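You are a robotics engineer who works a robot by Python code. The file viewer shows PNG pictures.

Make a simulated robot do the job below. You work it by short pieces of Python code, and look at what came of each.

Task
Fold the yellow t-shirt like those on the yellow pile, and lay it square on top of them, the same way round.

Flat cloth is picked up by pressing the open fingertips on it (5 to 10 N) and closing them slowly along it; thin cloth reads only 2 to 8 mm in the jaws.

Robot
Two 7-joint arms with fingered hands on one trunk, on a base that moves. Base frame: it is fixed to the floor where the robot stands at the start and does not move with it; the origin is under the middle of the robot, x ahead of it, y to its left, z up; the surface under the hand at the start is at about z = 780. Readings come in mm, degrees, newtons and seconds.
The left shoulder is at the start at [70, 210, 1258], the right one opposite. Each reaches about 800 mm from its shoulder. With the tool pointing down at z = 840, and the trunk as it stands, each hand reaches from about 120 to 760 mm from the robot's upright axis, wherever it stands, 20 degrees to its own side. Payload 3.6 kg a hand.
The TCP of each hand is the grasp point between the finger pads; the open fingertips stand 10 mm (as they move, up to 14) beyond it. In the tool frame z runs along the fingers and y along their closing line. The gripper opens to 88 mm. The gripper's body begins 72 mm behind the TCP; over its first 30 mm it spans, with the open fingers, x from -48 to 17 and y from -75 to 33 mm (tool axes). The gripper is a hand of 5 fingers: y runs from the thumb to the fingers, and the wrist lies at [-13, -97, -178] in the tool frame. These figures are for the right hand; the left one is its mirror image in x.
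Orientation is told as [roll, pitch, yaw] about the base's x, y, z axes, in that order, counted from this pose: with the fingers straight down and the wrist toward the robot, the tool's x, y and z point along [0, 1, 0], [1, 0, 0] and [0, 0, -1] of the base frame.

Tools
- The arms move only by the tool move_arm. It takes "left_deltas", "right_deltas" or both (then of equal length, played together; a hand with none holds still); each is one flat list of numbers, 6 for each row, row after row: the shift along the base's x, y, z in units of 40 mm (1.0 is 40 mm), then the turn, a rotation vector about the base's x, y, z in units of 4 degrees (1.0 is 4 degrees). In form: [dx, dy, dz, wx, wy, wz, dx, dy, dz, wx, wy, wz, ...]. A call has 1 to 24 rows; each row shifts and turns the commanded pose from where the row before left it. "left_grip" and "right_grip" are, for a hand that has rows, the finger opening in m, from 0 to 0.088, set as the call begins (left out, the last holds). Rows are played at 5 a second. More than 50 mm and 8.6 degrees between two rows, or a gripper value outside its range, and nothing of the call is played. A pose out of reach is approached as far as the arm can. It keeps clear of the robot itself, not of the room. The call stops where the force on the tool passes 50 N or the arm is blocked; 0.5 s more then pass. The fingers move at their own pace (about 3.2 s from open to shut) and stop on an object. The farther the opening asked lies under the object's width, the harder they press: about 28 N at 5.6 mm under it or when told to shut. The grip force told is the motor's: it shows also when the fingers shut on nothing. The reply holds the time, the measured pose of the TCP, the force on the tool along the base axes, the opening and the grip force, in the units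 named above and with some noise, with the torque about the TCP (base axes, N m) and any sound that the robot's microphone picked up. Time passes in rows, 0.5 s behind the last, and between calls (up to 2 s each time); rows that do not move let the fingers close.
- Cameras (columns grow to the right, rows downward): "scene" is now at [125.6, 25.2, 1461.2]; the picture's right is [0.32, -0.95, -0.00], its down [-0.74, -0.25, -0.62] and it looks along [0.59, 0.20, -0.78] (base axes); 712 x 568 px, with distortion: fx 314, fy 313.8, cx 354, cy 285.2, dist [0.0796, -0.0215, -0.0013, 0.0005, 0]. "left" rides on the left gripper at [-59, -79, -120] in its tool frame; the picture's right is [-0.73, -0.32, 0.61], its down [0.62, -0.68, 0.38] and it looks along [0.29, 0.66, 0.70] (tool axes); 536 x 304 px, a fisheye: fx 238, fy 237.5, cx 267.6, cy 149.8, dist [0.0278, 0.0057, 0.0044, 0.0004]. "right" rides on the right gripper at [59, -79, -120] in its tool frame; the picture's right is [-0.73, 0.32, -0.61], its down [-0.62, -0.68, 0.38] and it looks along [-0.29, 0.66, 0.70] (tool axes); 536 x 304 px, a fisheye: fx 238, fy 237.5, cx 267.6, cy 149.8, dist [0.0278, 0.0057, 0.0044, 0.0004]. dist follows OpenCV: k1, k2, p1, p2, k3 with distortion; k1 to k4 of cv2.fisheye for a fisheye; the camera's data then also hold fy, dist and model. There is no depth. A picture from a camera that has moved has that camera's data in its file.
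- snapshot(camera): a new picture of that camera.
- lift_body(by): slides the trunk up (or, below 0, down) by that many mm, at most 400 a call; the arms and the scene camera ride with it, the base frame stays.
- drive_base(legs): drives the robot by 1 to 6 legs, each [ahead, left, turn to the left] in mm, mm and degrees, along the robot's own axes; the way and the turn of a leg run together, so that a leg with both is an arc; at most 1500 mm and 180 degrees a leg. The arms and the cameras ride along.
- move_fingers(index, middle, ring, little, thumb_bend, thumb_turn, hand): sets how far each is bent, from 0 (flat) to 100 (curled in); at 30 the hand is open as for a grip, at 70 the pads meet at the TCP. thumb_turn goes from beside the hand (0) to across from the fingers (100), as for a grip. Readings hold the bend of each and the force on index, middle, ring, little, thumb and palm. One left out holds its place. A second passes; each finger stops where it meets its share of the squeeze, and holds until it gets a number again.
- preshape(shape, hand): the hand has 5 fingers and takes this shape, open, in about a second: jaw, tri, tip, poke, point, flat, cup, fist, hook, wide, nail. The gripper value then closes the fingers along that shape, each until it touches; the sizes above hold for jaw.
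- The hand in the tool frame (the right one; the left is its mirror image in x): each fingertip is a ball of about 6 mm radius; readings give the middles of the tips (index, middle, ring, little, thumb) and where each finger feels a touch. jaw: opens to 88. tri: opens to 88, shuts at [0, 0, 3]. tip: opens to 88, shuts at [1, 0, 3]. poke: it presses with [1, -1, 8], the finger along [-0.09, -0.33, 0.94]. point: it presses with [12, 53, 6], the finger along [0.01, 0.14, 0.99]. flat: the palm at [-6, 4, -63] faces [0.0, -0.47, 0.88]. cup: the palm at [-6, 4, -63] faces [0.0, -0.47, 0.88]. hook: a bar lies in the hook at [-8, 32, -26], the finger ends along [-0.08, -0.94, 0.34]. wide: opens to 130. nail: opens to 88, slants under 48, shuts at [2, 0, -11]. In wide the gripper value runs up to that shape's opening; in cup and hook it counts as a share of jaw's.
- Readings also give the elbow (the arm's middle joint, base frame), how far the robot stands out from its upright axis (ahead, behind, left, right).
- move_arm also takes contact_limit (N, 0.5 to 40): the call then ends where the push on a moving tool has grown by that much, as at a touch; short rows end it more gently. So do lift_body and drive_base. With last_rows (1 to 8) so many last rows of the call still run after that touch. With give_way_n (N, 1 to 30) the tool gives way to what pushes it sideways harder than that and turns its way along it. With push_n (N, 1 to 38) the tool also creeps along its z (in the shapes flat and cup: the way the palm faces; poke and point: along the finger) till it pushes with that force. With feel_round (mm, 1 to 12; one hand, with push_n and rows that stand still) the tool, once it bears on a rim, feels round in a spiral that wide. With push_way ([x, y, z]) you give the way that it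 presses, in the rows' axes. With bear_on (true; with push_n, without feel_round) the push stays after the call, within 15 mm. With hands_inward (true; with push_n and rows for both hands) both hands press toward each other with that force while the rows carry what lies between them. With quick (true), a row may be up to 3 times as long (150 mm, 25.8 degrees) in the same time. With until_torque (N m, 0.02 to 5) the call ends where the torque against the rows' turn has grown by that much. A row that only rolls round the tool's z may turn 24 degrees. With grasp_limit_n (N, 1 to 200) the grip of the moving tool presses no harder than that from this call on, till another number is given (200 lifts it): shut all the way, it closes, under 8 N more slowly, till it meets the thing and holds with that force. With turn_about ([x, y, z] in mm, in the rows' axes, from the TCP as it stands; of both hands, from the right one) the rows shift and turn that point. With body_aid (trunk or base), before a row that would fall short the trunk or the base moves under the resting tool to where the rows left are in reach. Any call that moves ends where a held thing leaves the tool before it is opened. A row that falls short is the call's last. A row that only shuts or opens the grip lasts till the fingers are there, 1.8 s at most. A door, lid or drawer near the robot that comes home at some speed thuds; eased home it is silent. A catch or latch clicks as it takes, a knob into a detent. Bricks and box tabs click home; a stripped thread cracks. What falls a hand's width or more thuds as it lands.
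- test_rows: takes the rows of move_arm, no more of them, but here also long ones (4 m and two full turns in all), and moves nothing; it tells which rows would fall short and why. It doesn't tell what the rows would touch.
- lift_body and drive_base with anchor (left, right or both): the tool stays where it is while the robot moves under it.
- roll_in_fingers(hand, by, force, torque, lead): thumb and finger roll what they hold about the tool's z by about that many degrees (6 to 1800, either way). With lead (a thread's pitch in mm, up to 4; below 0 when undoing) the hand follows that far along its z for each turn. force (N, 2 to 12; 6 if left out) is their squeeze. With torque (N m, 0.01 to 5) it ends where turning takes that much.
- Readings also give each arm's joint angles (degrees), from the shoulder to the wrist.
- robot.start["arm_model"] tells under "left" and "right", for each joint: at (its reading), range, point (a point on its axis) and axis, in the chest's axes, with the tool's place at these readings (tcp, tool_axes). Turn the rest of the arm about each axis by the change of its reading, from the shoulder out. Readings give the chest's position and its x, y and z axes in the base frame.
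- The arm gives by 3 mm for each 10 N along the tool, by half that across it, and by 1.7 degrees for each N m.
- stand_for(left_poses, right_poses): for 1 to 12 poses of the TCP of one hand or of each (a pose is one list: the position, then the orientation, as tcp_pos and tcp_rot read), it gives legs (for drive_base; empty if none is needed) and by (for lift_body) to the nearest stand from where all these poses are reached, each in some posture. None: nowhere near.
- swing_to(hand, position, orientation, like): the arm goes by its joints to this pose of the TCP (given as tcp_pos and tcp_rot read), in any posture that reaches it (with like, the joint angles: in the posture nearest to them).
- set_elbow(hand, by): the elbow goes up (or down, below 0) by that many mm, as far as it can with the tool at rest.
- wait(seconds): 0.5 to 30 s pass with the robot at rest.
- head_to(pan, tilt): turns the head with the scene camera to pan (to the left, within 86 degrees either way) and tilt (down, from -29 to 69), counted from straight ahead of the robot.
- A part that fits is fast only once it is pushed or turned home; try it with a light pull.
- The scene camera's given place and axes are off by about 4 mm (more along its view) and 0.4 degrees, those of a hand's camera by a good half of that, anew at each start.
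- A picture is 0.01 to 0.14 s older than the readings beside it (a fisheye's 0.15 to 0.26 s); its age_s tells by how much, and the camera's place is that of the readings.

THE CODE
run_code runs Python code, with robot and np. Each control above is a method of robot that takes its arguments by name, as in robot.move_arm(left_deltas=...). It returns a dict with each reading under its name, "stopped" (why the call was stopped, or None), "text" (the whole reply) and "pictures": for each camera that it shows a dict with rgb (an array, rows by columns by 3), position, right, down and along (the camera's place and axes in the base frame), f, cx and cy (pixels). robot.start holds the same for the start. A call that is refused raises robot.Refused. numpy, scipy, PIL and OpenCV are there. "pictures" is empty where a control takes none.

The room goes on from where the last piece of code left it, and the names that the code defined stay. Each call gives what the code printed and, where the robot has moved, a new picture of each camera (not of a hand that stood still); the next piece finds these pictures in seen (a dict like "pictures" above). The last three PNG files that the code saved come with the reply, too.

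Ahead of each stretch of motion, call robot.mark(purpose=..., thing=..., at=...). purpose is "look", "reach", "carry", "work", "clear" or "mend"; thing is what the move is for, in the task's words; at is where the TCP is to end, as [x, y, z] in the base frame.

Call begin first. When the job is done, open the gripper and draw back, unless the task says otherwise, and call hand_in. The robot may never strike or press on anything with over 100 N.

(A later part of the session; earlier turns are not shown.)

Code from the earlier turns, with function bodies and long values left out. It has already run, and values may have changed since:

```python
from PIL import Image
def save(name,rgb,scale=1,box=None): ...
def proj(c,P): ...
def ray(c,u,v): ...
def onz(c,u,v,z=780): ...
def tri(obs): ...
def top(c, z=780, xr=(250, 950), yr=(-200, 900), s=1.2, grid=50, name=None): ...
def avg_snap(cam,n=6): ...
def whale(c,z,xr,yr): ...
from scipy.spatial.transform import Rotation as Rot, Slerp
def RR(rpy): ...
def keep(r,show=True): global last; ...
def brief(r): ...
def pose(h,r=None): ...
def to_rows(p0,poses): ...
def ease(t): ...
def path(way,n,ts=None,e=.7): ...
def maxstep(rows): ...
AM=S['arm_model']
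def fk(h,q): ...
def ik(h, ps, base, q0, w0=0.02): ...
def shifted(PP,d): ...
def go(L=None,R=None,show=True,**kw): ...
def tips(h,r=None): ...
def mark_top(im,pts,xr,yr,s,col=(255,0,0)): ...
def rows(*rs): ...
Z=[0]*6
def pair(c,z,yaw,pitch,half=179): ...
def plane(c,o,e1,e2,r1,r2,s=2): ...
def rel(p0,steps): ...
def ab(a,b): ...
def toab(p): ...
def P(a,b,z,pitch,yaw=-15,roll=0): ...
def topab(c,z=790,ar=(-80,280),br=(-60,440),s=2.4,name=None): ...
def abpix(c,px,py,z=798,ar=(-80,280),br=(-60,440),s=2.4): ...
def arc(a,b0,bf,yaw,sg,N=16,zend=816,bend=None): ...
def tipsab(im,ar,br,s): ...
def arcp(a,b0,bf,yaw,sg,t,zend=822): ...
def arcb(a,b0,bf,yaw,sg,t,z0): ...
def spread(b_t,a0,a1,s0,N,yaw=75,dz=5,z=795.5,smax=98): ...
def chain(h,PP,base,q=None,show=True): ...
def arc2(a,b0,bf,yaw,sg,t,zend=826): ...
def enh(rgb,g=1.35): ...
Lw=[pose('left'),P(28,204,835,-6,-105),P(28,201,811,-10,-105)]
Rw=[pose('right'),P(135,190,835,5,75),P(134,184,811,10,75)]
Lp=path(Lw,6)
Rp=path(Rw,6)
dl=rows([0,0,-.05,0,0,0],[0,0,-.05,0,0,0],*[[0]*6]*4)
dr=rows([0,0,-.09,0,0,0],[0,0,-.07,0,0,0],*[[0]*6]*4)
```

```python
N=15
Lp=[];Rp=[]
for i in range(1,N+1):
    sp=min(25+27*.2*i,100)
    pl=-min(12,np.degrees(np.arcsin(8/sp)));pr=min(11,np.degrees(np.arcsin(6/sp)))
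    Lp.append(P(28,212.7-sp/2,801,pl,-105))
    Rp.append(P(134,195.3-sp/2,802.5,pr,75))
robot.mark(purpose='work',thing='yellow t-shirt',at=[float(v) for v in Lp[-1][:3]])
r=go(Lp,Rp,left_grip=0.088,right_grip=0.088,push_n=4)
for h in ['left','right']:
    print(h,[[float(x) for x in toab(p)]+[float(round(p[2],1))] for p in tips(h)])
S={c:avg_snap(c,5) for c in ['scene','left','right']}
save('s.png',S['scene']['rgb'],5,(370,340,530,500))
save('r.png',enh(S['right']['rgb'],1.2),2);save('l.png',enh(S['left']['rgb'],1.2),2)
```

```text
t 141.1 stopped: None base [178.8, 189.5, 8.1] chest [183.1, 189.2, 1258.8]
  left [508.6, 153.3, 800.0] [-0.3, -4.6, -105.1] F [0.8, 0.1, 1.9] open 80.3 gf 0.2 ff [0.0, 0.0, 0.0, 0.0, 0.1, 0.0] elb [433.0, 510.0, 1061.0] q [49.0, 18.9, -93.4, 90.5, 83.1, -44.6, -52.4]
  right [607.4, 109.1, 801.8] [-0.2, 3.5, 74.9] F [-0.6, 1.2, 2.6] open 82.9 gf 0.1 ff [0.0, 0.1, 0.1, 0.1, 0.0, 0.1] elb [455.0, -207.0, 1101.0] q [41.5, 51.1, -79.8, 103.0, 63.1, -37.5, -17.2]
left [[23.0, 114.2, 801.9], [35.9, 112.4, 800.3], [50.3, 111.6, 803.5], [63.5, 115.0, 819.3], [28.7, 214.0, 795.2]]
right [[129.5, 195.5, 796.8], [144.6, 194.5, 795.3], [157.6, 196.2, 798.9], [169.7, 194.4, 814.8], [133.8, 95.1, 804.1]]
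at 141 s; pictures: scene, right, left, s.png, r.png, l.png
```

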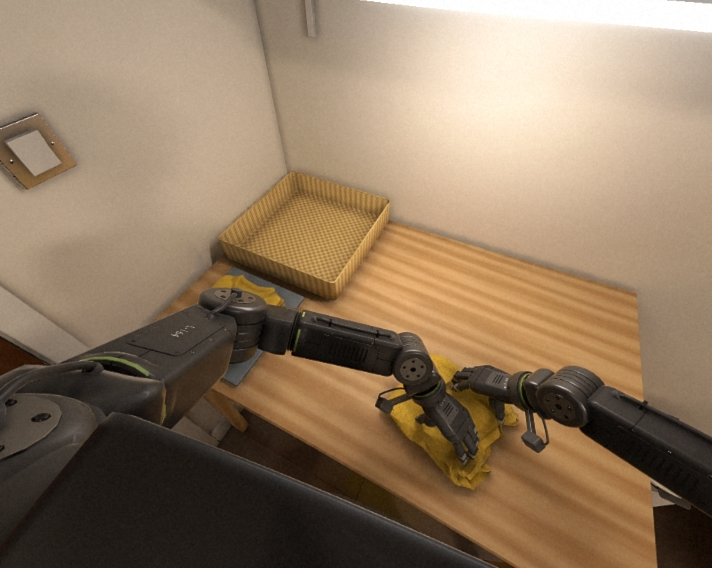

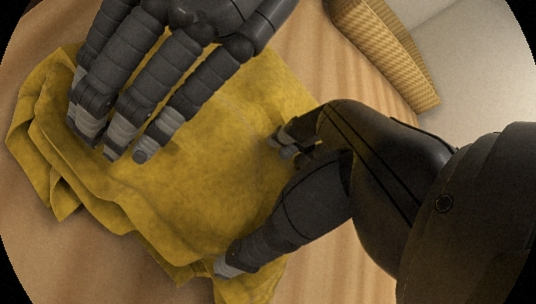

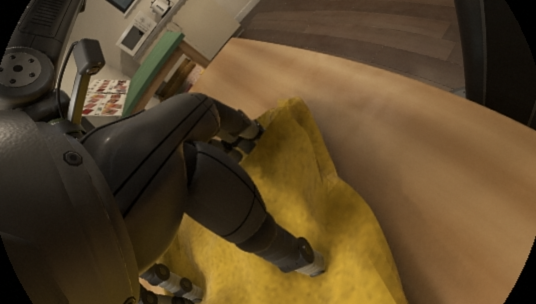

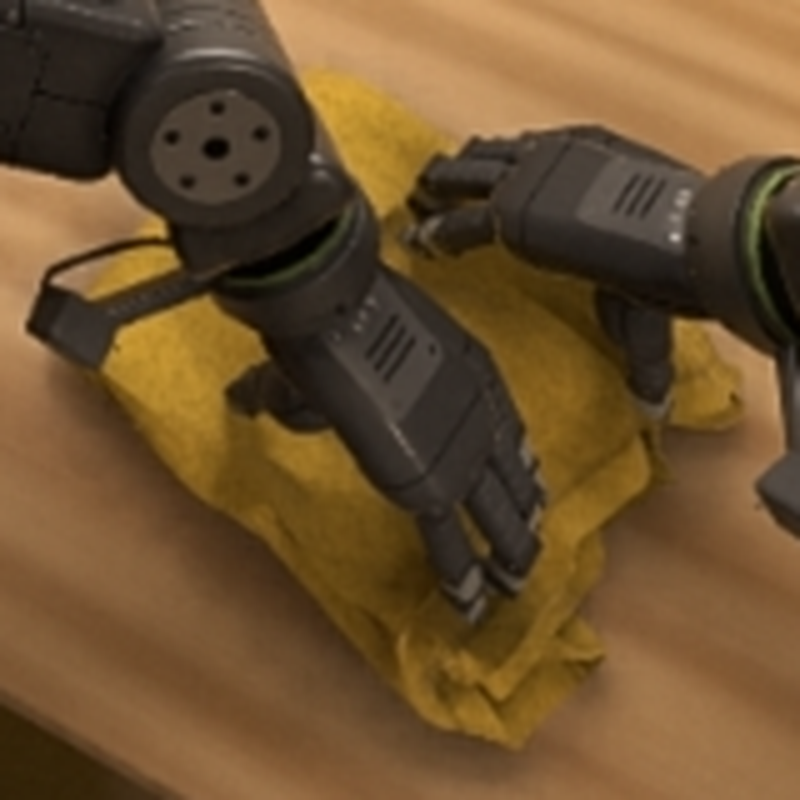

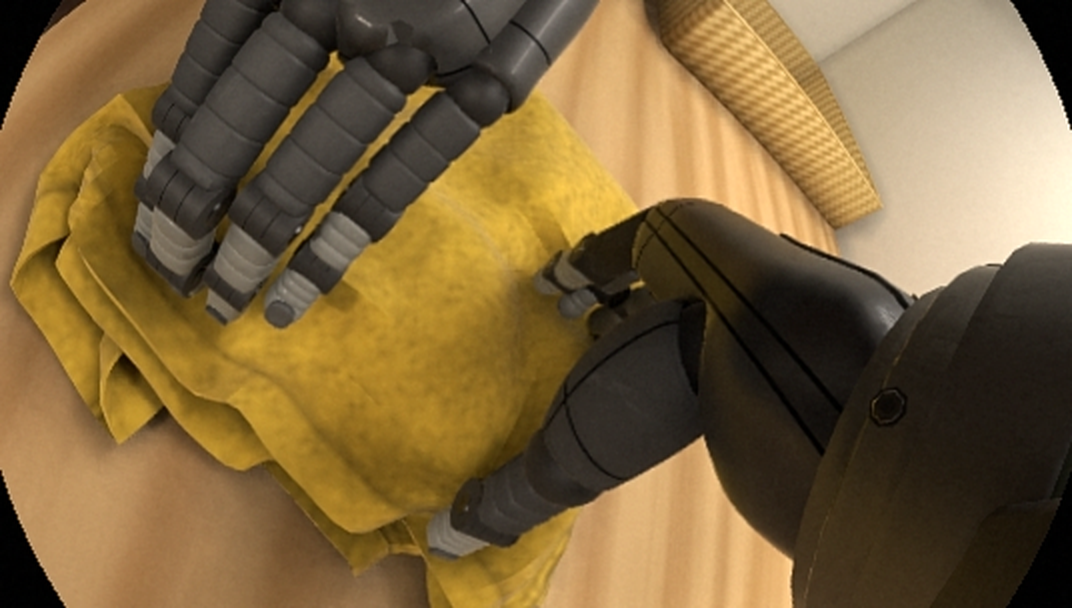

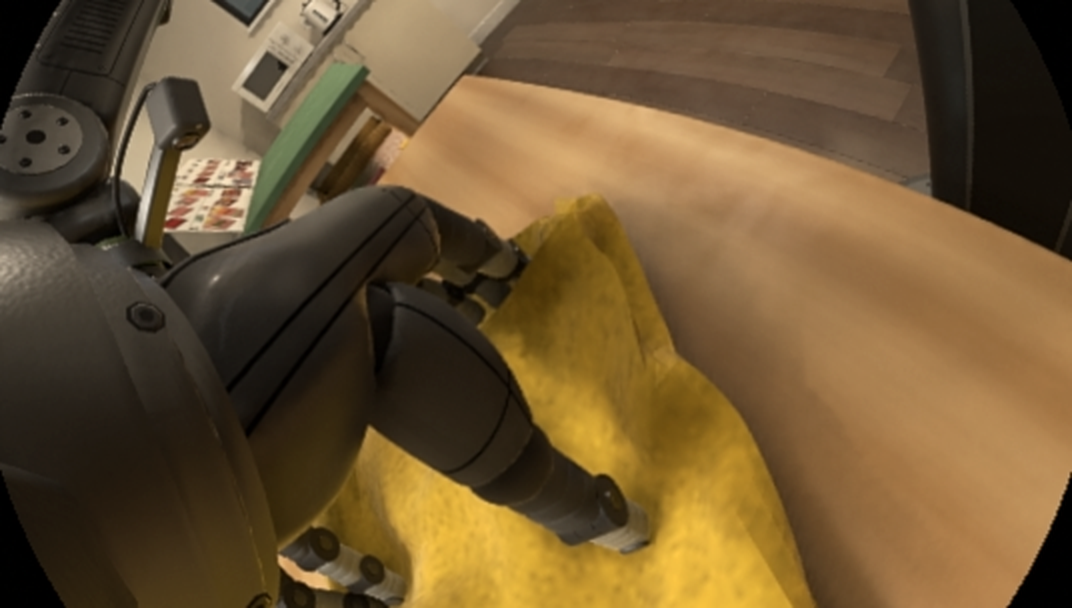

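```python
ar=(-50,220);br=(20,320)
ims=[tipsab(topab(S[c],802,ar,br,2.5),ar,br,2.5) for c in ['scene','right','left']]
Image.fromarray(np.hstack(ims[:2])).save('t.png')
Image.fromarray(ims[2]).save('t2.png')
```

```text
at 141 s; pictures: t.png, t2.png
```

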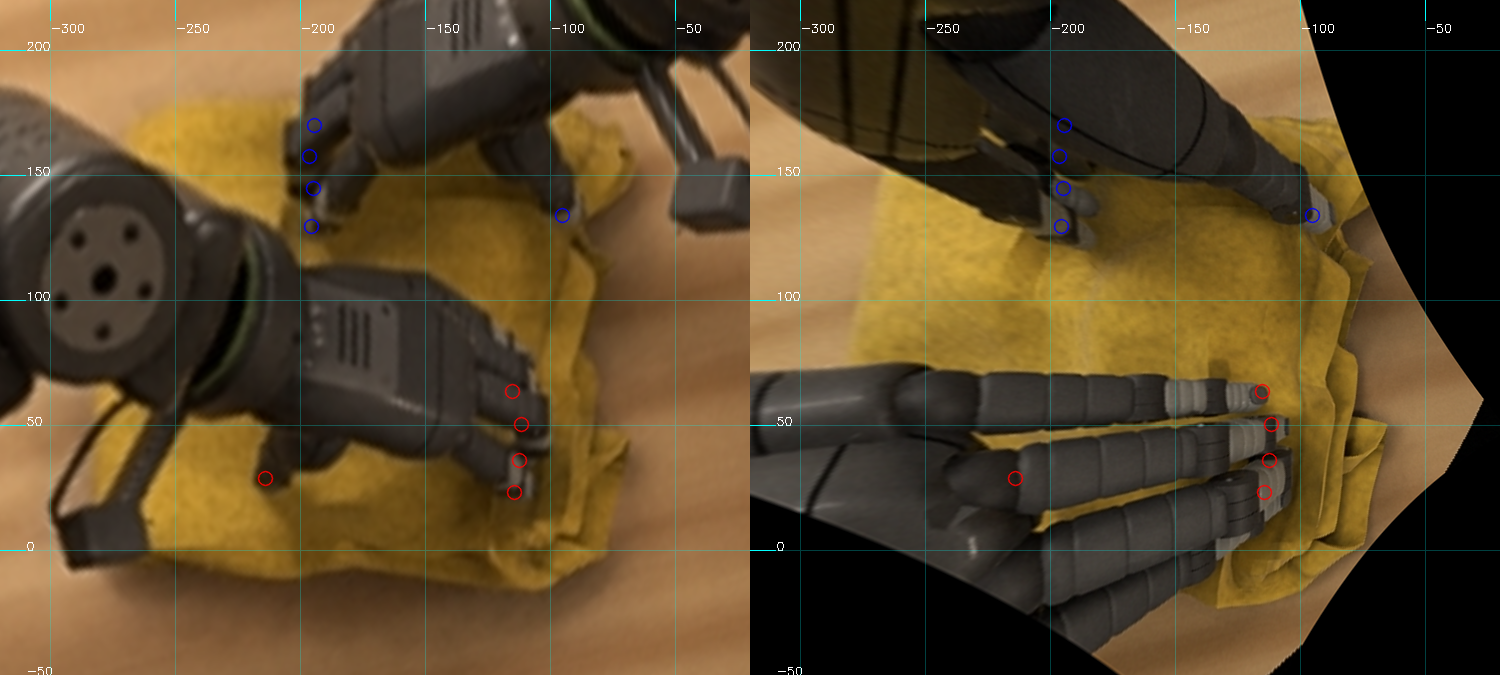

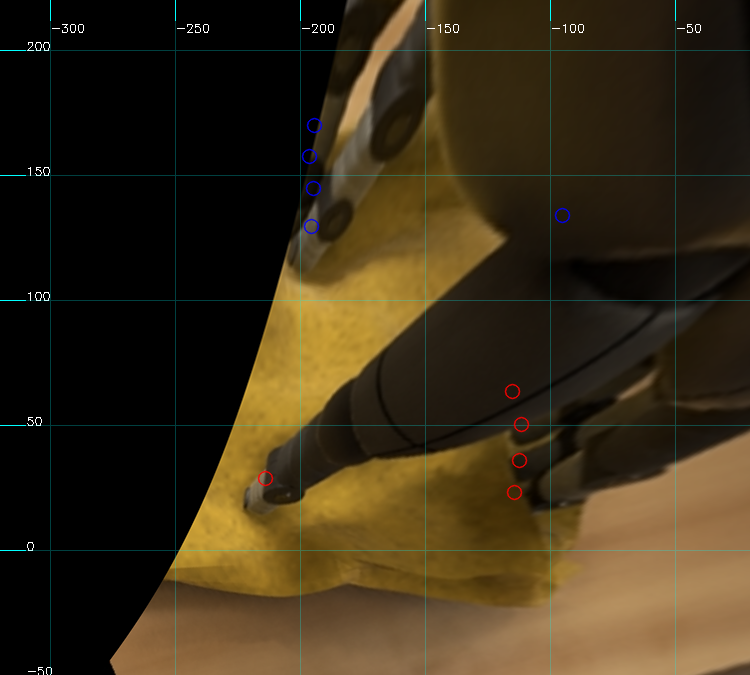

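```python
def rotp(p,c,deg,d=(0,0)):
    Rz=Rot.from_euler('z',deg,degrees=True).as_matrix()[:2,:2]
    q=np.array(p,float).copy();q[:2]=Rz@(q[:2]-c)+c+np.array(d);q[5]+=deg;return q
C0=ab(82,176);print(C0)
base=(178.8,189.5,8.1,1258.8)
print(np.array(AM['left']['range']).T,np.array(AM['right']['range']).T)
L0=pose('left');L0[4]=0;R0p=pose('right');R0p[4]=0
for ang,d in [(-45,(0,0)),(-60,(0,0)),(-75,(0,0)),(-60,(-20,60)),(-50,(-20,100))]:
    print('==',ang,d)
    Lp=[rotp(L0,C0,ang*t,np.array(d)*t) for t in np.linspace(0,1,13)[1:]]
    Rp=[rotp(R0p,C0,ang*t,np.array(d)*t) for t in np.linspace(0,1,13)[1:]]
    print(robot.test_rows(left_deltas=to_rows(pose('left'),Lp),right_deltas=to_rows(pose('right'),Rp))['text'].split('\n')[0:3])
    q=chain('left',Lp[:-1],base,show=False);chain('left',Lp[-1:],base,q)
    q=chain('right',Rp[:-1],base,show=False);chain('right',Rp[-1:],base,q)
```

```text
[564.75806969 152.47978373]
[[ -66.  -23. -147.    2. -164.  -81. -172.]
 [ 170.  147.  147.  144.  164.   81.  172.]] [[ -66.  -23. -147.    2. -164.  -81. -172.]
 [ 170.  147.  147.  144.  164.   81.  172.]]
== -45 (0, 0)
['every row is in reach', 'left fingertips at the last pose, as now bent (base frame): [[482.0, 172.0, 797.0], [488.0, 160.0, 795.0], [495.0, 148.0, 799.0], [502.0, 137.0, 815.0], [570.0, 218.0, 798.0]]', 'right fingertips at the last pose, as now bent (base frame): [[605.0, 121.0, 799.0], [612.0, 108.0, 797.0], [620.0, 97.0, 801.0], [624.0, 84.0, 817.0], [521.0, 66.0, 800.0]]']
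left [ 526.  193.  800.   -0.    0. -150.] [  64.    7. -108.   73.  110.  -66. -102.] 0.0 0.0 elb [ 489.  454. 1116.] wr [616. 229. 978.]
right [564.  92. 802.  -0.   0.  30.] [  8.  50. -55. 120.   7. -53.  47.] 0.0 0.0 elb [ 357. -221. 1047.] wr [486.  33. 980.]
== -60 (0, 0)
['every row is in reach', 'left fingertips at the last pose, as now bent (base frame): [[489.0, 193.0, 797.0], [492.0, 180.0, 795.0], [496.0, 166.0, 799.0], [500.0, 154.0, 815.0], [586.0, 214.0, 798.0]]', 'right fingertips at the last pose, as now bent (base frame): [[596.0, 111.0, 799.0], [599.0, 98.0, 797.0], [604.0, 84.0, 801.0], [604.0, 71.0, 817.0], [500.0, 81.0, 800.0]]']
left [ 537.  202.  800.   -0.    0. -165.] [  68.    1. -115.   65.  117.  -72. -118.] 0.0 0.0 elb [ 501.  422. 1134.] wr [635. 213. 978.]
right [549.  94. 802.  -0.   0.  15.] [  1.  44. -51. 123.  -5. -65.  59.] 0.0 0.0 elb [ 329. -202. 1022.] wr [458.  57. 980.]
== -75 (0, 0)
['every row is in reach', 'left fingertips at the last pose, as now bent (base frame): [[503.0, 212.0, 797.0], [502.0, 198.0, 795.0], [502.0, 183.0, 799.0], [503.0, 170.0, 815.0], [602.0, 207.0, 798.0]]', 'right fingertips at the last pose, as now bent (base frame): [[584.0, 105.0, 799.0], [584.0, 91.0, 797.0], [585.0, 77.0, 801.0], [582.0, 64.0, 817.0], [484.0, 100.0, 800.0]]']
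left [ 551.  207.  800.   -0.    0. -180.] [  71.   -6. -122.   57.  122.  -78. -133.] 0.0 0.0 elb [ 506.  387. 1146.] wr [648. 193. 978.]
right [534. 100. 802.  -0.   0.  -0.] [-11.  30. -40. 123. -17. -74.  59.] 0.0 0.0 elb [ 267. -150.  984.] wr [437.  88. 980.]
== -60 (-20, 60)
['every row is in reach', 'left fingertips at the last pose, as now bent (base frame): [[470.0, 253.0, 797.0], [472.0, 240.0, 795.0], [476.0, 226.0, 799.0], [480.0, 214.0, 815.0], [566.0, 274.0, 798.0]]', 'right fingertips at the last pose, as now bent (base frame): [[576.0, 171.0, 799.0], [579.0, 158.0, 797.0], [584.0, 144.0, 801.0], [584.0, 131.0, 817.0], [480.0, 141.0, 800.0]]']
left [ 517.  262.  800.   -0.    0. -165.] [  70.   12. -116.   78.  114.  -69. -117.] 0.0 0.0 elb [ 494.  484. 1142.] wr [615. 273. 978.]
right [529. 154. 802.  -0.   0.  15.] [ -2.  31. -51. 121. -12. -72.  54.] 0.0 0.0 elb [ 308. -145.  983.] wr [438. 117. 980.]
== -50 (-20, 100)
['every row is in reach', 'left fingertips at the last pose, as now bent (base frame): [[463.0, 279.0, 797.0], [468.0, 266.0, 795.0], [474.0, 254.0, 799.0], [481.0, 242.0, 815.0], [555.0, 317.0, 798.0]]', 'right fingertips at the last pose, as now bent (base frame): [[582.0, 217.0, 799.0], [588.0, 204.0, 797.0], [595.0, 192.0, 801.0], [598.0, 179.0, 817.0], [494.0, 171.0, 801.0]]']
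left [ 509.  296.  800.   -0.    0. -155.] [  67.   22. -112.   85.  110.  -66. -110.] 0.0 0.0 elb [ 473.  533. 1136.] wr [603. 325. 978.]
right [539. 192. 802.  -0.   0.  25.] [  8.  30. -59. 117.  -6. -69.  51.] 0.0 0.0 elb [ 352. -133.  985.] wr [456. 140. 980.]
at 141 s; pictures: scene
```

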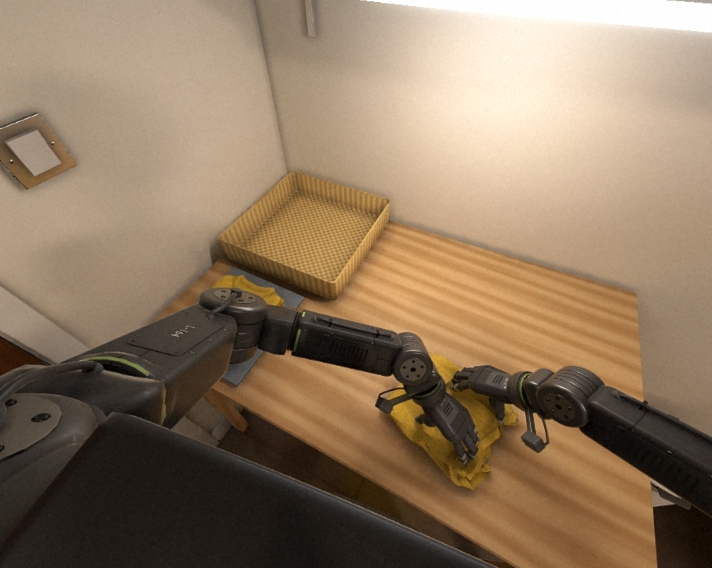

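```python
qL=np.array([20,30,-40,100,0,-50,0.]);qR=np.array([20,30,-40,100,0,-50,0.])
def pick(C,ang,pitch,half=63,toe=10,u=92,z=797):
    d=np.array([np.cos(np.radians(ang)),np.sin(np.radians(ang))]);s=np.array([-d[1],d[0]])
    return [*(C+u*d+half*s),z,0,pitch,ang-toe],[*(C+u*d-half*s),z,0,pitch,ang+toe]
for C,ang in [((565,152),15),((565,152),5),((555,215),15),((560,260),15),((560,260),25)]:
    for pt in [10,22]:
        l,r_=pick(np.array(C,float),ang,pt)
        print(C,ang,pt)
        chain('left',[l],base,qL);chain('right',[r_],base,qR)
```

```text
(565, 152) 15 10
left [638. 237. 797.   0.  10.   5.] [ 13.  -3. -37.  88. -10. -78.  34.] 0.0 0.0 elb [316. 383. 967.] wr [572. 244. 989.]
right [670. 115. 797.   0.  10.  25.] [ 16.  26. -37.  97.  21. -69.  20.] 0.0 0.0 elb [ 396. -116.  993.] wr [617.  76. 989.]
(565, 152) 15 22
left [638. 237. 797.   0.  22.   5.] [ 38.  10. -66.  79.  26. -80.  57.] 0.0 0.0 elb [ 415.  460. 1026.] wr [613. 247. 998.]
right [670. 115. 797.   0.  22.  25.] [ 28.  27. -47.  89.  32. -77.  23.] 0.0 0.0 elb [ 445. -110. 1019.] wr [654.  94. 998.]
(565, 152) 5 10
left [651. 223. 797.   0.  10.  -5.] [ 19.  -1. -41.  84.  -1. -74.  30.] 0.0 0.0 elb [341. 398. 976.] wr [588. 241. 989.]
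right [662.  97. 797.   0.  10.  15.] [ 11.  26. -33. 100.  15. -72.  28.] 0.0 0.0 elb [ 377. -117.  986.] wr [603.  68. 989.]
(565, 152) 5 22
left [651. 223. 797.   0.  22.  -5.] [ 33.   3. -54.  74.  19. -80.  37.] 0.0 0.0 elb [ 403.  422. 1011.] wr [629. 237. 998.]
right [662.  97. 797.   0.  22.  15.] [ 25.  30. -45.  92.  30. -78.  33.] 0.0 0.0 elb [ 433. -124. 1017.] wr [643.  79. 998.]
(555, 215) 15 10
left [628. 300. 797.   0.  10.   5.] [ 10.   5. -33.  95.  -3. -78.  31.] 0.0 0.0 elb [298. 430. 962.] wr [562. 307. 989.]
right [660. 178. 797.   0.  10.  25.] [ 17.  17. -39.  94.  14. -72.  23.] 0.0 0.0 elb [399. -66. 980.] wr [607. 139. 989.]
(555, 215) 15 22
left [628. 300. 797.   0.  22.   5.] [ 34.  19. -61.  87.  27. -80.  52.] 0.0 0.0 elb [ 388.  507. 1021.] wr [603. 310. 998.]
right [660. 178. 797.   0.  22.  25.] [ 30.  19. -50.  85.  27. -79.  28.] 0.0 0.0 elb [ 453.  -64. 1009.] wr [644. 157. 998.]
(560, 260) 15 10
left [633. 345. 797.   0.  10.   5.] [ 12.  13. -33.  96.   4. -76.  31.] 0.0 0.0 elb [300. 470. 969.] wr [567. 352. 989.]
right [665. 223. 797.   0.  10.  25.] [ 20.   9. -40.  88.   9. -72.  24.] 0.0 0.0 elb [407. -25. 979.] wr [612. 184. 989.]
(560, 260) 15 22
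left [633. 345. 797.   0.  22.   5.] [ 30.  22. -52.  88.  26. -80.  44.] 0.0 0.0 elb [ 367.  521. 1014.] wr [608. 355. 998.]
right [665. 223. 797.   0.  22.  25.] [ 31.  10. -49.  79.  23. -80.  27.] 0.0 0.0 elb [ 458.  -19. 1008.] wr [649. 202. 998.]
(560, 260) 25 10
left [617. 356. 797.   0.  10.  15.] [  6.   7. -25. 100.  -6. -79.  33.] 0.0 0.0 elb [274. 440. 958.] wr [551. 351. 989.]
right [670. 242. 797.   0.  10.  35.] [ 24.   9. -43.  84.  16. -69.  15.] 0.0 0.0 elb [426. -21. 988.] wr [624. 194. 989.]
(560, 260) 25 22
left [617. 356. 797.   0.  22.  15.] [ 33.  28. -60.  93.  29. -80.  60.] 0.0 0.0 elb [ 367.  548. 1029.] wr [591. 362. 998.]
right [670. 242. 797.   0.  22.  35.] [ 34.   7. -50.  74.  25. -77.  17.] 0.0 0.0 elb [ 466.   -2. 1014.] wr [658. 218. 998.]
at 141 s; pictures: none, as the robot has not moved
```

```python
print('switch',[ (lambda d,p:(p+d*(887-p[1])/d[1]).round())(ray(S['scene'],u,v),np.array(S['scene']['position'])) for u,v in [(35,150),(36,113),(75,163),(26,187)]])
for cz in [1258,1340,1390]:
    b_=(178.8,189.5,8.1,cz)
    l,r_=pick(np.array([560,200.]),10,20)
    print(cz);chain('left',[l],b_,qL);chain('right',[r_],b_,qR)
def lay(pe):
    return ([[675,752,1040,0,-15,-10],[560,752,950,0,(pe-15)/2,-10],[447,752,845,0,pe,-10]],
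            [[675,626,1040,0,-15,10],[560,626,950,0,(pe-15)/2,10],[447,626,845,0,pe,10]])
for b_ in [(100,350,30,1258),(100,350,30,1340),(40,400,25,1258),(40,400,25,1340),(20,450,20,1300),(60,420,35,1300)]:
    for pe in [-40]:
        print('==',b_,pe)
        l,r_=lay(pe);chain('left',l,b_,qL);chain('right',r_,b_,qR)
```

```text
switch [array([ 512.,  887., 1190.]), array([ 546.,  887., 1231.]), array([ 547.,  887., 1151.]), array([ 467.,  887., 1151.])]
1258
left [640. 278. 797.   0.  20.   0.] [ 31.  13. -55.  84.  21. -80.  43.] 0.0 0.0 elb [ 383.  476. 1006.] wr [609. 291. 997.]
right [662. 154. 797.   0.  20.  20.] [ 26.  22. -46.  90.  25. -79.  31.] 0.0 0.0 elb [ 438.  -83. 1004.] wr [637. 132. 997.]
1340
left [640. 278. 797.   0.  20.   0.] [ 21.   1. -39.  67.   6. -68.  29.] 0.0 0.0 elb [ 351.  412. 1061.] wr [609. 291. 997.]
right [662. 154. 797.   0.  20.  20.] [ 19.  12. -37.  73.  15. -67.  20.] 0.0 0.0 elb [ 407.  -38. 1061.] wr [637. 132. 997.]
1390
left [640. 278. 797.   0.  20.   0.] [ 23.  -2. -38.  51.   5. -56.  28.] 0.0 0.0 elb [ 364.  394. 1118.] wr [609. 291. 997.]
right [662. 154. 797.   0.  20.  20.] [ 20.   7. -35.  58.  13. -56.  17.] 0.0 0.0 elb [ 411.  -14. 1111.] wr [637. 132. 997.]
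== (100, 350, 30, 1258) -40
left [ 675  752 1040    0  -15  -10] [ 55.  11. -29.  65.  48. -61. -19.] 0.0 0.0 elb [ 264.  736. 1104.] wr [ 540.  789. 1187.]
left [560. 752. 950.   0. -28. -10.] [ 23.  25. -21.  93.  55. -45. -25.] 0.0 0.0 elb [ 115.  737. 1009.] wr [ 397.  794. 1063.]
left [447 752 845   0 -40 -10] [ -5.  15.   2.  91.  89. -42. -80.] 0.0 0.0 elb [ 21. 640. 962.] wr [263. 797. 919.]
right [ 675  626 1040    0  -15   10] [ 35. -22. -13.  86. -40. -80.  30.] 0.0 0.0 elb [ 370.  398. 1044.] wr [ 540.  589. 1187.]
right [560. 626. 950.   0. -28.  10.] [ 11. -16. -36.  95. -58. -72.  53.] 0.0 0.0 elb [286. 327. 977.] wr [ 397.  584. 1063.]
right [447 626 845   0 -40  10] [ -1. -14. -52.  75. -87. -73.  90.] 0.0 0.0 elb [233. 294. 966.] wr [264. 581. 919.]
== (100, 350, 30, 1340) -40
left [ 675  752 1040    0  -15  -10] [ 49.   9. -28.  58.  48. -52. -27.] 0.0 0.0 elb [ 257.  718. 1160.] wr [ 540.  789. 1187.]
left [560. 752. 950.   0. -28. -10.] [ 19.  20. -21.  81.  63. -36. -43.] 0.0 0.0 elb [ 116.  712. 1075.] wr [ 397.  794. 1063.]
left [447 752 845   0 -40 -10] [   0.    9.    6.   70.   98.  -48. -103.] 0.0 0.0 elb [  60.  624. 1038.] wr [263. 797. 919.]
right [ 675  626 1040    0  -15   10] [ 33.  -9. -27.  79. -30. -77.  47.] 0.0 0.0 elb [ 399.  347. 1102.] wr [ 540.  589. 1187.]
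right [560. 626. 950.   0. -28.  10.] [ 13.  -9. -42.  82. -57. -70.  71.] 0.0 0.0 elb [ 312.  304. 1053.] wr [ 397.  584. 1063.]
right [447 626 845   0 -40  10] [  7. -16. -56.  50. -85. -75. 110.] 0.0 0.0 elb [ 259.  323. 1057.] wr [264. 581. 919.]
== (40, 400, 25, 1258) -40
left [ 675  752 1040    0  -15  -10] [ 58.   6. -28.  57.  42. -58. -16.] 0.0 0.0 elb [ 257.  753. 1119.] wr [ 540.  789. 1187.]
left [560. 752. 950.   0. -28. -10.] [ 25.  20. -23.  91.  45. -44. -17.] 0.0 0.0 elb [ 111.  768. 1006.] wr [ 397.  794. 1063.]
left [447 752 845   0 -40 -10] [ -4.  15.  -4.  92.  83. -32. -73.] 0.0 0.0 elb [ -6. 691. 960.] wr [263. 797. 919.]
right [ 675  626 1040    0  -15   10] [ 43.  -8. -22.  79. -22. -80.  36.] 0.0 0.0 elb [ 377.  383. 1057.] wr [ 540.  589. 1187.]
right [560. 626. 950.   0. -28.  10.] [ 17.  -7. -36.  95. -46. -71.  51.] 0.0 0.0 elb [270. 335. 976.] wr [ 397.  584. 1063.]
right [447 626 845   0 -40  10] [  2.  -5. -52.  83. -78. -68.  86.] 0.0 0.0 elb [201. 297. 956.] wr [264. 581. 919.]
== (40, 400, 25, 1340) -40
left [ 675  752 1040    0  -15  -10] [ 53.   4. -27.  48.  43. -48. -24.] 0.0 0.0 elb [ 252.  737. 1179.] wr [ 540.  789. 1187.]
left [560. 752. 950.   0. -28. -10.] [ 22.  18. -25.  78.  53. -32. -31.] 0.0 0.0 elb [ 107.  751. 1077.] wr [ 397.  794. 1063.]
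left [447 752 845   0 -40 -10] [   0.    4.    6.   71.   94.  -41. -102.] 0.0 0.0 elb [  36.  653. 1035.] wr [263. 797. 919.]
right [ 675  626 1040    0  -15   10] [ 39.  -4. -29.  73. -21. -71.  46.] 0.0 0.0 elb [ 373.  359. 1120.] wr [ 540.  589. 1187.]
right [560. 626. 950.   0. -28.  10.] [ 17.  -3. -42.  83. -48. -65.  68.] 0.0 0.0 elb [ 282.  315. 1055.] wr [ 397.  584. 1063.]
right [447 626 845   0 -40  10] [  9.  -7. -58.  60. -79. -69. 106.] 0.0 0.0 elb [ 224.  319. 1045.] wr [264. 581. 919.]
== (20, 450, 20, 1300) -40
left [ 675  752 1040    0  -15  -10] [ 53.   8. -30.  59.  37. -53. -10.] 0.0 0.0 elb [ 251.  783. 1136.] wr [ 540.  789. 1187.]
left [560. 752. 950.   0. -28. -10.] [ 21.  20. -25.  90.  36. -36. -10.] 0.0 0.0 elb [ 105.  800. 1036.] wr [ 397.  794. 1063.]
left [447 752 845   0 -40 -10] [  3.  34. -38.  88.  36.   6.  -5.] 0.0 0.0 elb [-1.000e+00  8.310e+02  1.039e+03] wr [263. 797. 919.]
right [ 675  626 1040    0  -15   10] [ 42.  -3. -28.  76. -15. -74.  39.] 0.0 0.0 elb [ 360.  379. 1090.] wr [ 540.  589. 1187.]
right [560. 626. 950.   0. -28.  10.] [ 17.  -0. -40.  92. -41. -65.  57.] 0.0 0.0 elb [ 256.  332. 1013.] wr [ 397.  584. 1063.]
right [447 626 845   0 -40  10] [  4.   1. -56.  79. -76. -64.  94.] 0.0 0.0 elb [191. 308. 995.] wr [264. 581. 919.]
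== (60, 420, 35, 1300) -40
left [ 675  752 1040    0  -15  -10] [ 58.  -7. -33.  46.  42. -50. -21.] 0.0 0.0 elb [ 251.  744. 1163.] wr [ 540.  789. 1187.]
left [560. 752. 950.   0. -28. -10.] [ 27.  11. -32.  82.  45. -38. -24.] 0.0 0.0 elb [ 107.  758. 1041.] wr [ 397.  794. 1063.]
left [447 752 845   0 -40 -10] [  0.   6. -10.  81.  87. -35. -88.] 0.0 0.0 elb [ 10. 672. 995.] wr [263. 797. 919.]
right [ 675  626 1040    0  -15   10] [ 28.  -4. -10.  97. -27. -80.  30.] 0.0 0.0 elb [ 364.  405. 1043.] wr [ 540.  589. 1187.]
right [560. 626. 950.   0. -28.  10.] [  3.  -4. -26. 105. -52. -66.  53.] 0.0 0.0 elb [255. 337. 996.] wr [ 397.  584. 1063.]
right [447 626 845   0 -40  10] [ -7.  -2. -42.  84. -86. -67.  95.] 0.0 0.0 elb [209. 303. 994.] wr [264. 581. 919.]
at 141 s; pictures: none, as the robot has not moved
```

```python
L0=pose('left');L0[2:5]=[798,0,-1];R0p=pose('right');R0p[2:5]=[798.5,0,-1]
ang=-65;d=np.array([-8,48.])
tt=path([[0],[1]],15)[:,0]
Lp=[(pose('left')+L0)/2,L0,L0]+[rotp(L0,C0,ang*t,d*t) for t in tt]
Rp=[(pose('right')+R0p)/2,R0p,R0p]+[rotp(R0p,C0,ang*t,d*t) for t in tt]
print(maxstep(to_rows(pose('left'),Lp)),maxstep(to_rows(pose('right'),Rp)))
tr=robot.test_rows(left_deltas=to_rows(pose('left'),Lp),right_deltas=to_rows(pose('right'),Rp))['text'].split('\n')[0];print(tr)
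if tr.startswith('every row'):
    robot.mark(purpose='work',thing='yellow t-shirt',at=[float(v) for v in Rp[-1][:3]])
    r=go(Lp,Rp,push_n=4.5)
    S={c:avg_snap(c,5) for c in ['scene','left','right']}
    ims=[top(S[c],802,(400,720),(50,350),2.4) for c in ['scene','right']]
    Image.fromarray(np.hstack(ims)).save('t.png')
```

```text
(np.float64(9.8), np.float64(6.1)) (np.float64(7.9), np.float64(6.1))
every row is in reach
t 145.7 stopped: None base [178.8, 189.5, 8.1] chest [181.9, 189.1, 1258.8]
  left [533.5, 250.7, 795.9] [0.2, -1.1, -169.9] F [-2.3, -1.9, 5.4] open 75.8 gf 0.1 ff [0.0, 0.0, 0.1, 0.0, 0.0, 0.0] elb [480.0, 468.0, 1104.0] q [60.9, 9.7, -102.3, 69.4, 102.9, -82.0, -120.6]
  right [536.5, 143.0, 796.9] [0.1, -1.4, 9.7] F [1.4, 0.3, 5.2] open 81.0 gf 0.3 ff [0.0, 0.0, 0.0, 0.0, 0.0, 0.1] elb [310.0, -150.0, 987.0] q [-1.4, 32.2, -52.2, 120.1, -15.1, -72.0, 60.9]
at 146 s; pictures: scene, right, left, t.png
```

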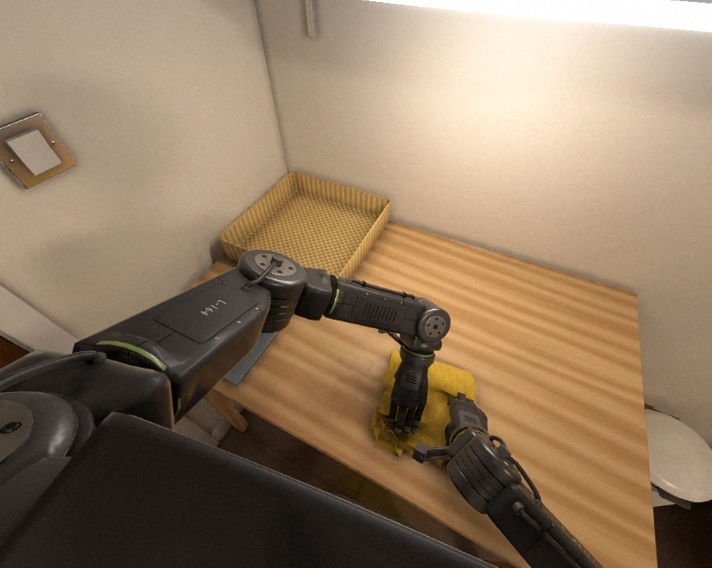

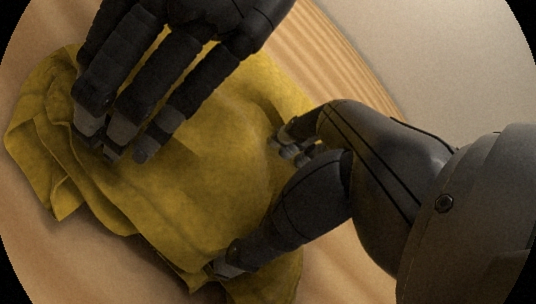

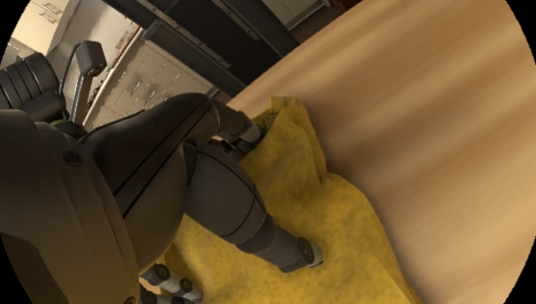

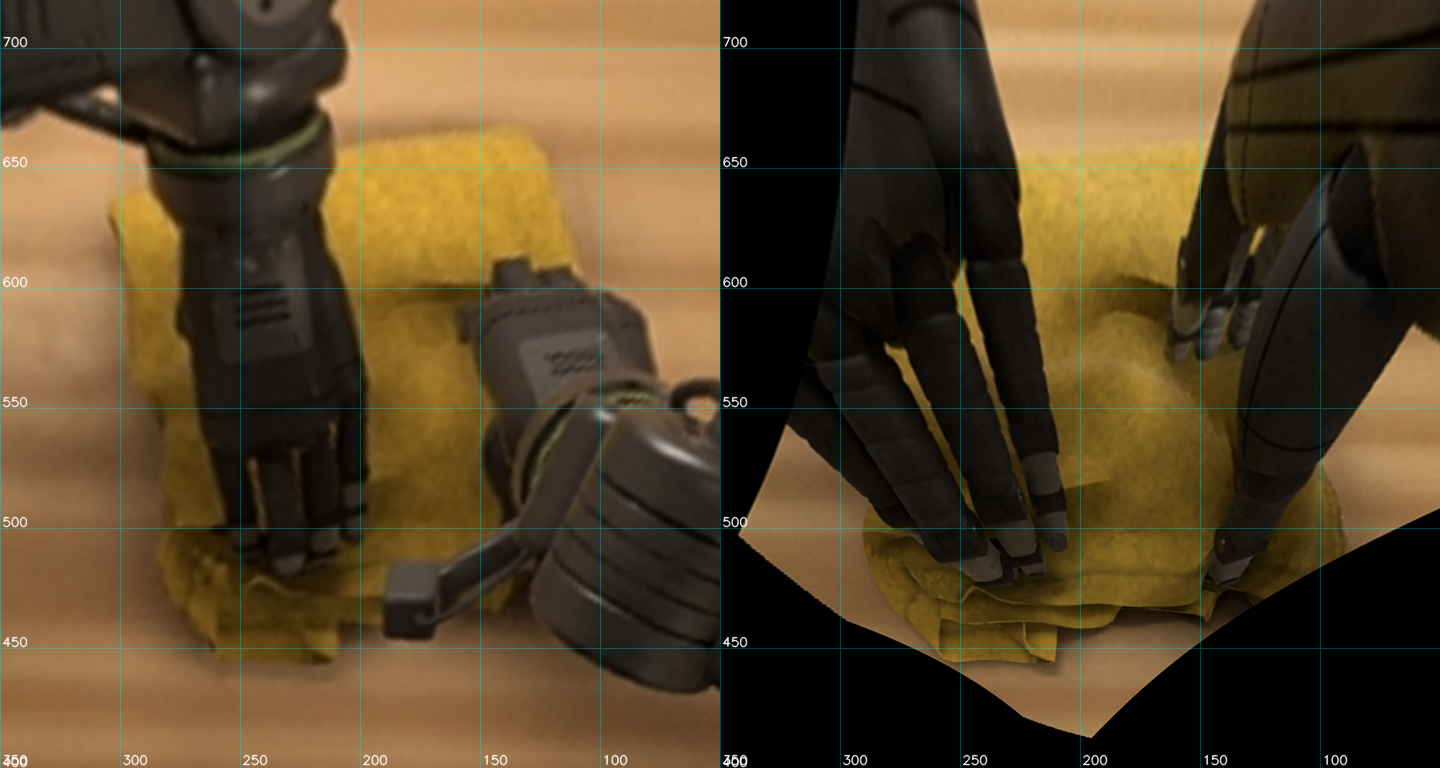

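```python
robot.mark(purpose='clear',thing='yellow t-shirt',at=[536.5,143,877])
r=keep(robot.lift_body(by=80))
S={c:avg_snap(c,5) for c in ['scene','left','right']}
ims=[top(S[c],802,(400,720),(50,350),2.4) for c in ['scene','right']]
Image.fromarray(np.hstack(ims)).save('t.png')
save('r.png',enh(S['right']['rgb'],1.4),2);save('l.png',enh(S['left']['rgb'],1.3),2)
```

```text
t 147.9 stopped: None base [178.8, 189.5, 8.1] chest [182.8, 189.3, 1337.8]
  left [533.9, 251.9, 873.4] [0.1, -1.1, -169.9] F [-0.1, 0.1, 0.0] open 82.1 gf 0.1 ff [0.0, 0.1, 0.0, 0.0, 0.0, 0.1] elb [482.0, 468.0, 1188.0] q [62.0, 9.5, -104.4, 69.4, 104.6, -80.6, -120.9]
  right [535.7, 143.5, 874.5] [0.2, -0.8, 9.9] F [0.2, 0.0, -0.2] open 88.1 gf 0.1 ff [0.0, 0.0, 0.0, 0.1, 0.0, 0.1] elb [311.0, -149.0, 1066.0] q [-1.3, 32.1, -52.3, 120.0, -14.3, -72.2, 60.6]
at 149 s; pictures: scene, right, left, t.png, r.png, l.png
```

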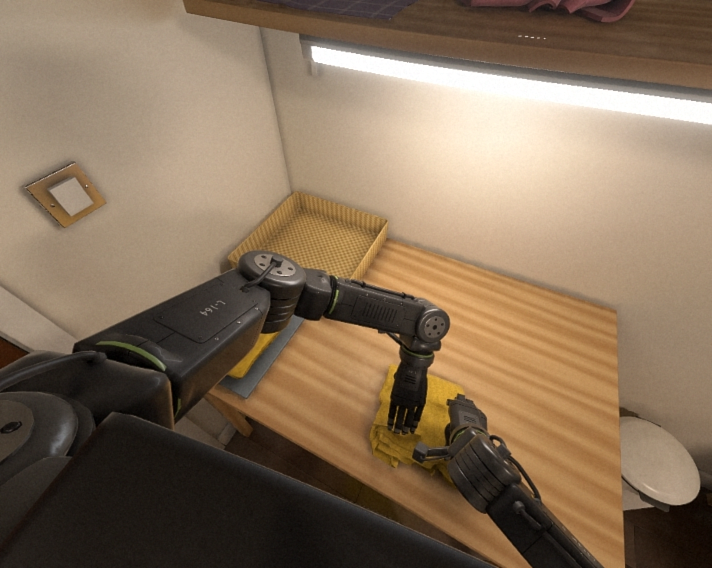

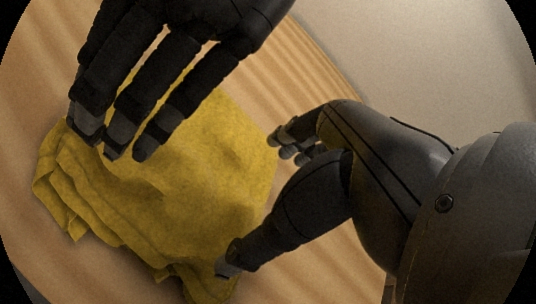

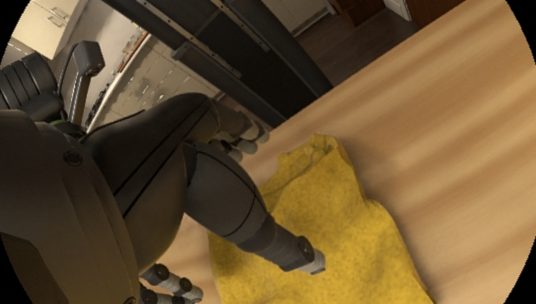

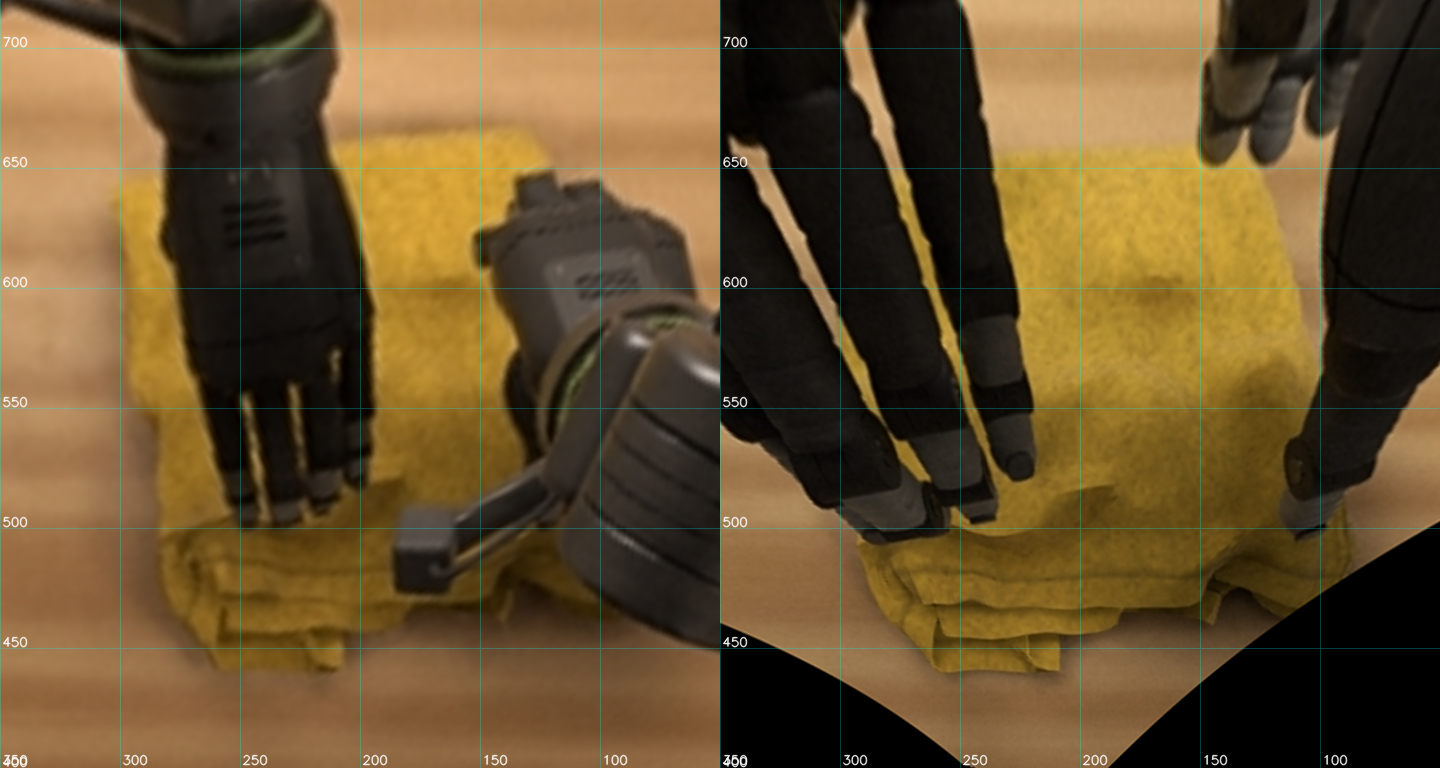

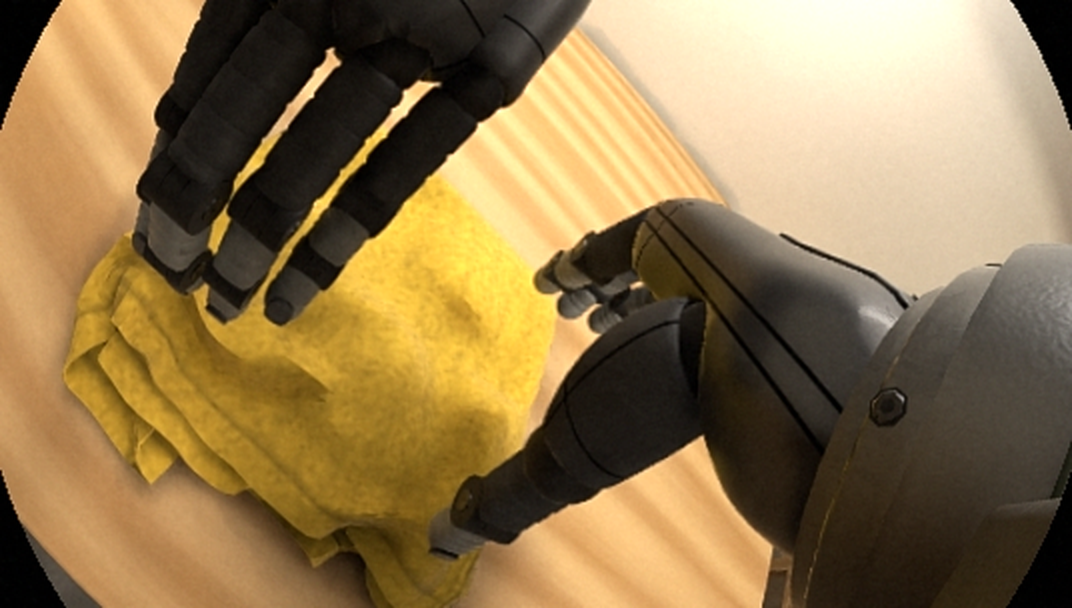

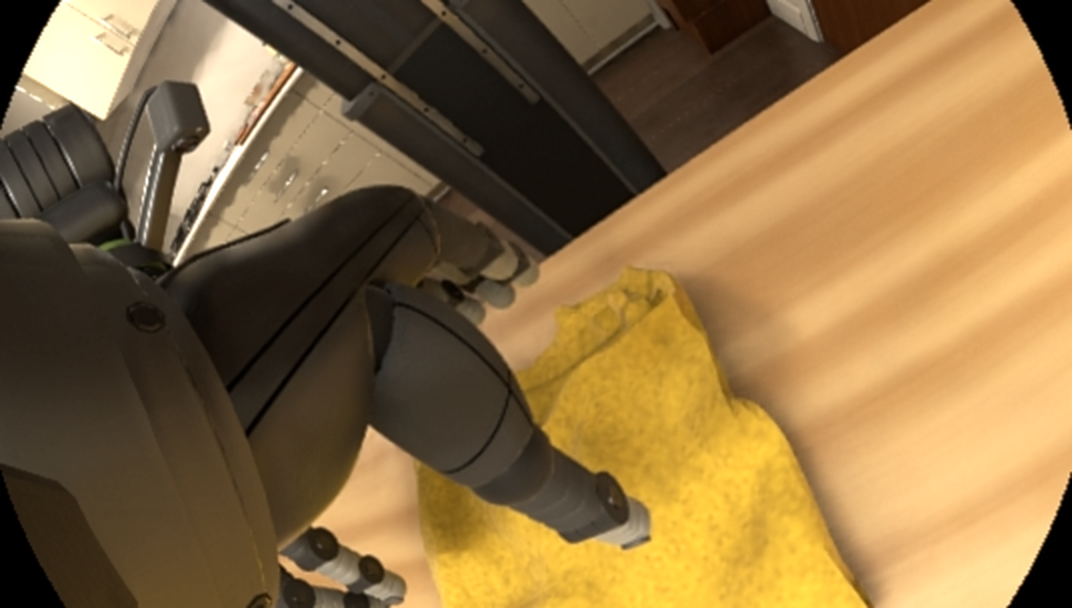

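```python
Lw=[pose('left'),[585,283,876,-1,2,-82],[634,273,845,-2,10,6]]
Rw=[pose('right'),[610,140,872,4,5,18],[652,150,845,8,10,24]]
Lp=path(Lw,24,e=.25);Rp=path(Rw,24,e=.7)
dl=to_rows(pose('left'),Lp);dr=to_rows(pose('right'),Rp)
print(maxstep(dl),maxstep(dr))
print(robot.test_rows(left_deltas=dl,right_deltas=dr)['text'])
b_=(178.8,189.5,8.1,1337.8)
chain('left',Lp[3::4],b_);chain('right',Rp[3::4],b_)
```

```text
(np.float64(5.4), np.float64(8.4)) (np.float64(7.7), np.float64(1.1))
every row is in reach
left fingertips at the last pose, as now bent (base frame): [[683.0, 272.0, 835.0], [682.0, 286.0, 833.0], [681.0, 301.0, 836.0], [681.0, 315.0, 851.0], [586.0, 267.0, 853.0]]
right fingertips at the last pose, as now bent (base frame): [[695.0, 174.0, 835.0], [700.0, 162.0, 831.0], [707.0, 149.0, 833.0], [712.0, 135.0, 847.0], [607.0, 130.0, 853.0]]
left [ 549.  265.  875.   -0.   -1. -145.] [  63.   17. -105.   73.  111.  -68. -107.] 0.0 0.0 elb [ 475.  507. 1197.] wr [ 637.  311. 1052.]
left [ 566.  278.  876.   -1.    0. -115.] [  61.   27. -102.   81.  108.  -52.  -83.] 0.0 0.0 elb [ 451.  552. 1196.] wr [ 620.  358. 1054.]
left [585. 283. 876.  -1.   2. -82.] [ 58.  33. -99.  90.  86. -36. -41.] 0.0 0.0 elb [ 427.  580. 1191.] wr [ 588.  375. 1057.]
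left [604. 282. 870.  -1.   4. -49.] [ 43.  33. -82.  95.  45. -43.  10.] 0.0 0.0 elb [ 389.  575. 1144.] wr [ 562.  357. 1055.]
left [620. 279. 858.  -2.   7. -19.] [ 36.  27. -74.  93.  23. -57.  44.] 0.0 0.0 elb [ 377.  542. 1111.] wr [ 556.  320. 1046.]
left [634. 273. 845.  -2.  10.   6.] [ 34.  19. -72.  87.  15. -68.  67.] 0.0 0.0 elb [ 384.  505. 1097.] wr [ 568.  285. 1036.]
right [553. 142. 874.   1.   0.  12.] [  0.  31. -49. 118.  -9. -70.  56.] 0.0 0.0 elb [ 320. -148. 1065.] wr [ 462.  107. 1053.]
right [581. 140. 874.   2.   2.  15.] [  5.  32. -48. 114.   1. -67.  51.] 0.0 0.0 elb [ 345. -149. 1070.] wr [ 500.   99. 1055.]
right [610. 140. 872.   4.   5.  18.] [ 12.  33. -49. 108.  11. -64.  46.] 0.0 0.0 elb [ 376. -149. 1080.] wr [ 541.   91. 1056.]
right [632. 142. 864.   6.   7.  21.] [ 18.  33. -51. 102.  20. -61.  42.] 0.0 0.0 elb [ 400. -144. 1087.] wr [ 574.   88. 1051.]
right [646. 147. 852.   7.   9.  23.] [ 22.  32. -53.  95.  26. -58.  38.] 0.0 0.0 elb [ 416. -136. 1092.] wr [ 597.   88. 1040.]
right [652. 150. 845.   8.  10.  24.] [ 24.  31. -55.  92.  29. -56.  37.] 0.0 0.0 elb [ 425. -131. 1094.] wr [ 608.   89. 1033.]
at 151 s; pictures: scene
```

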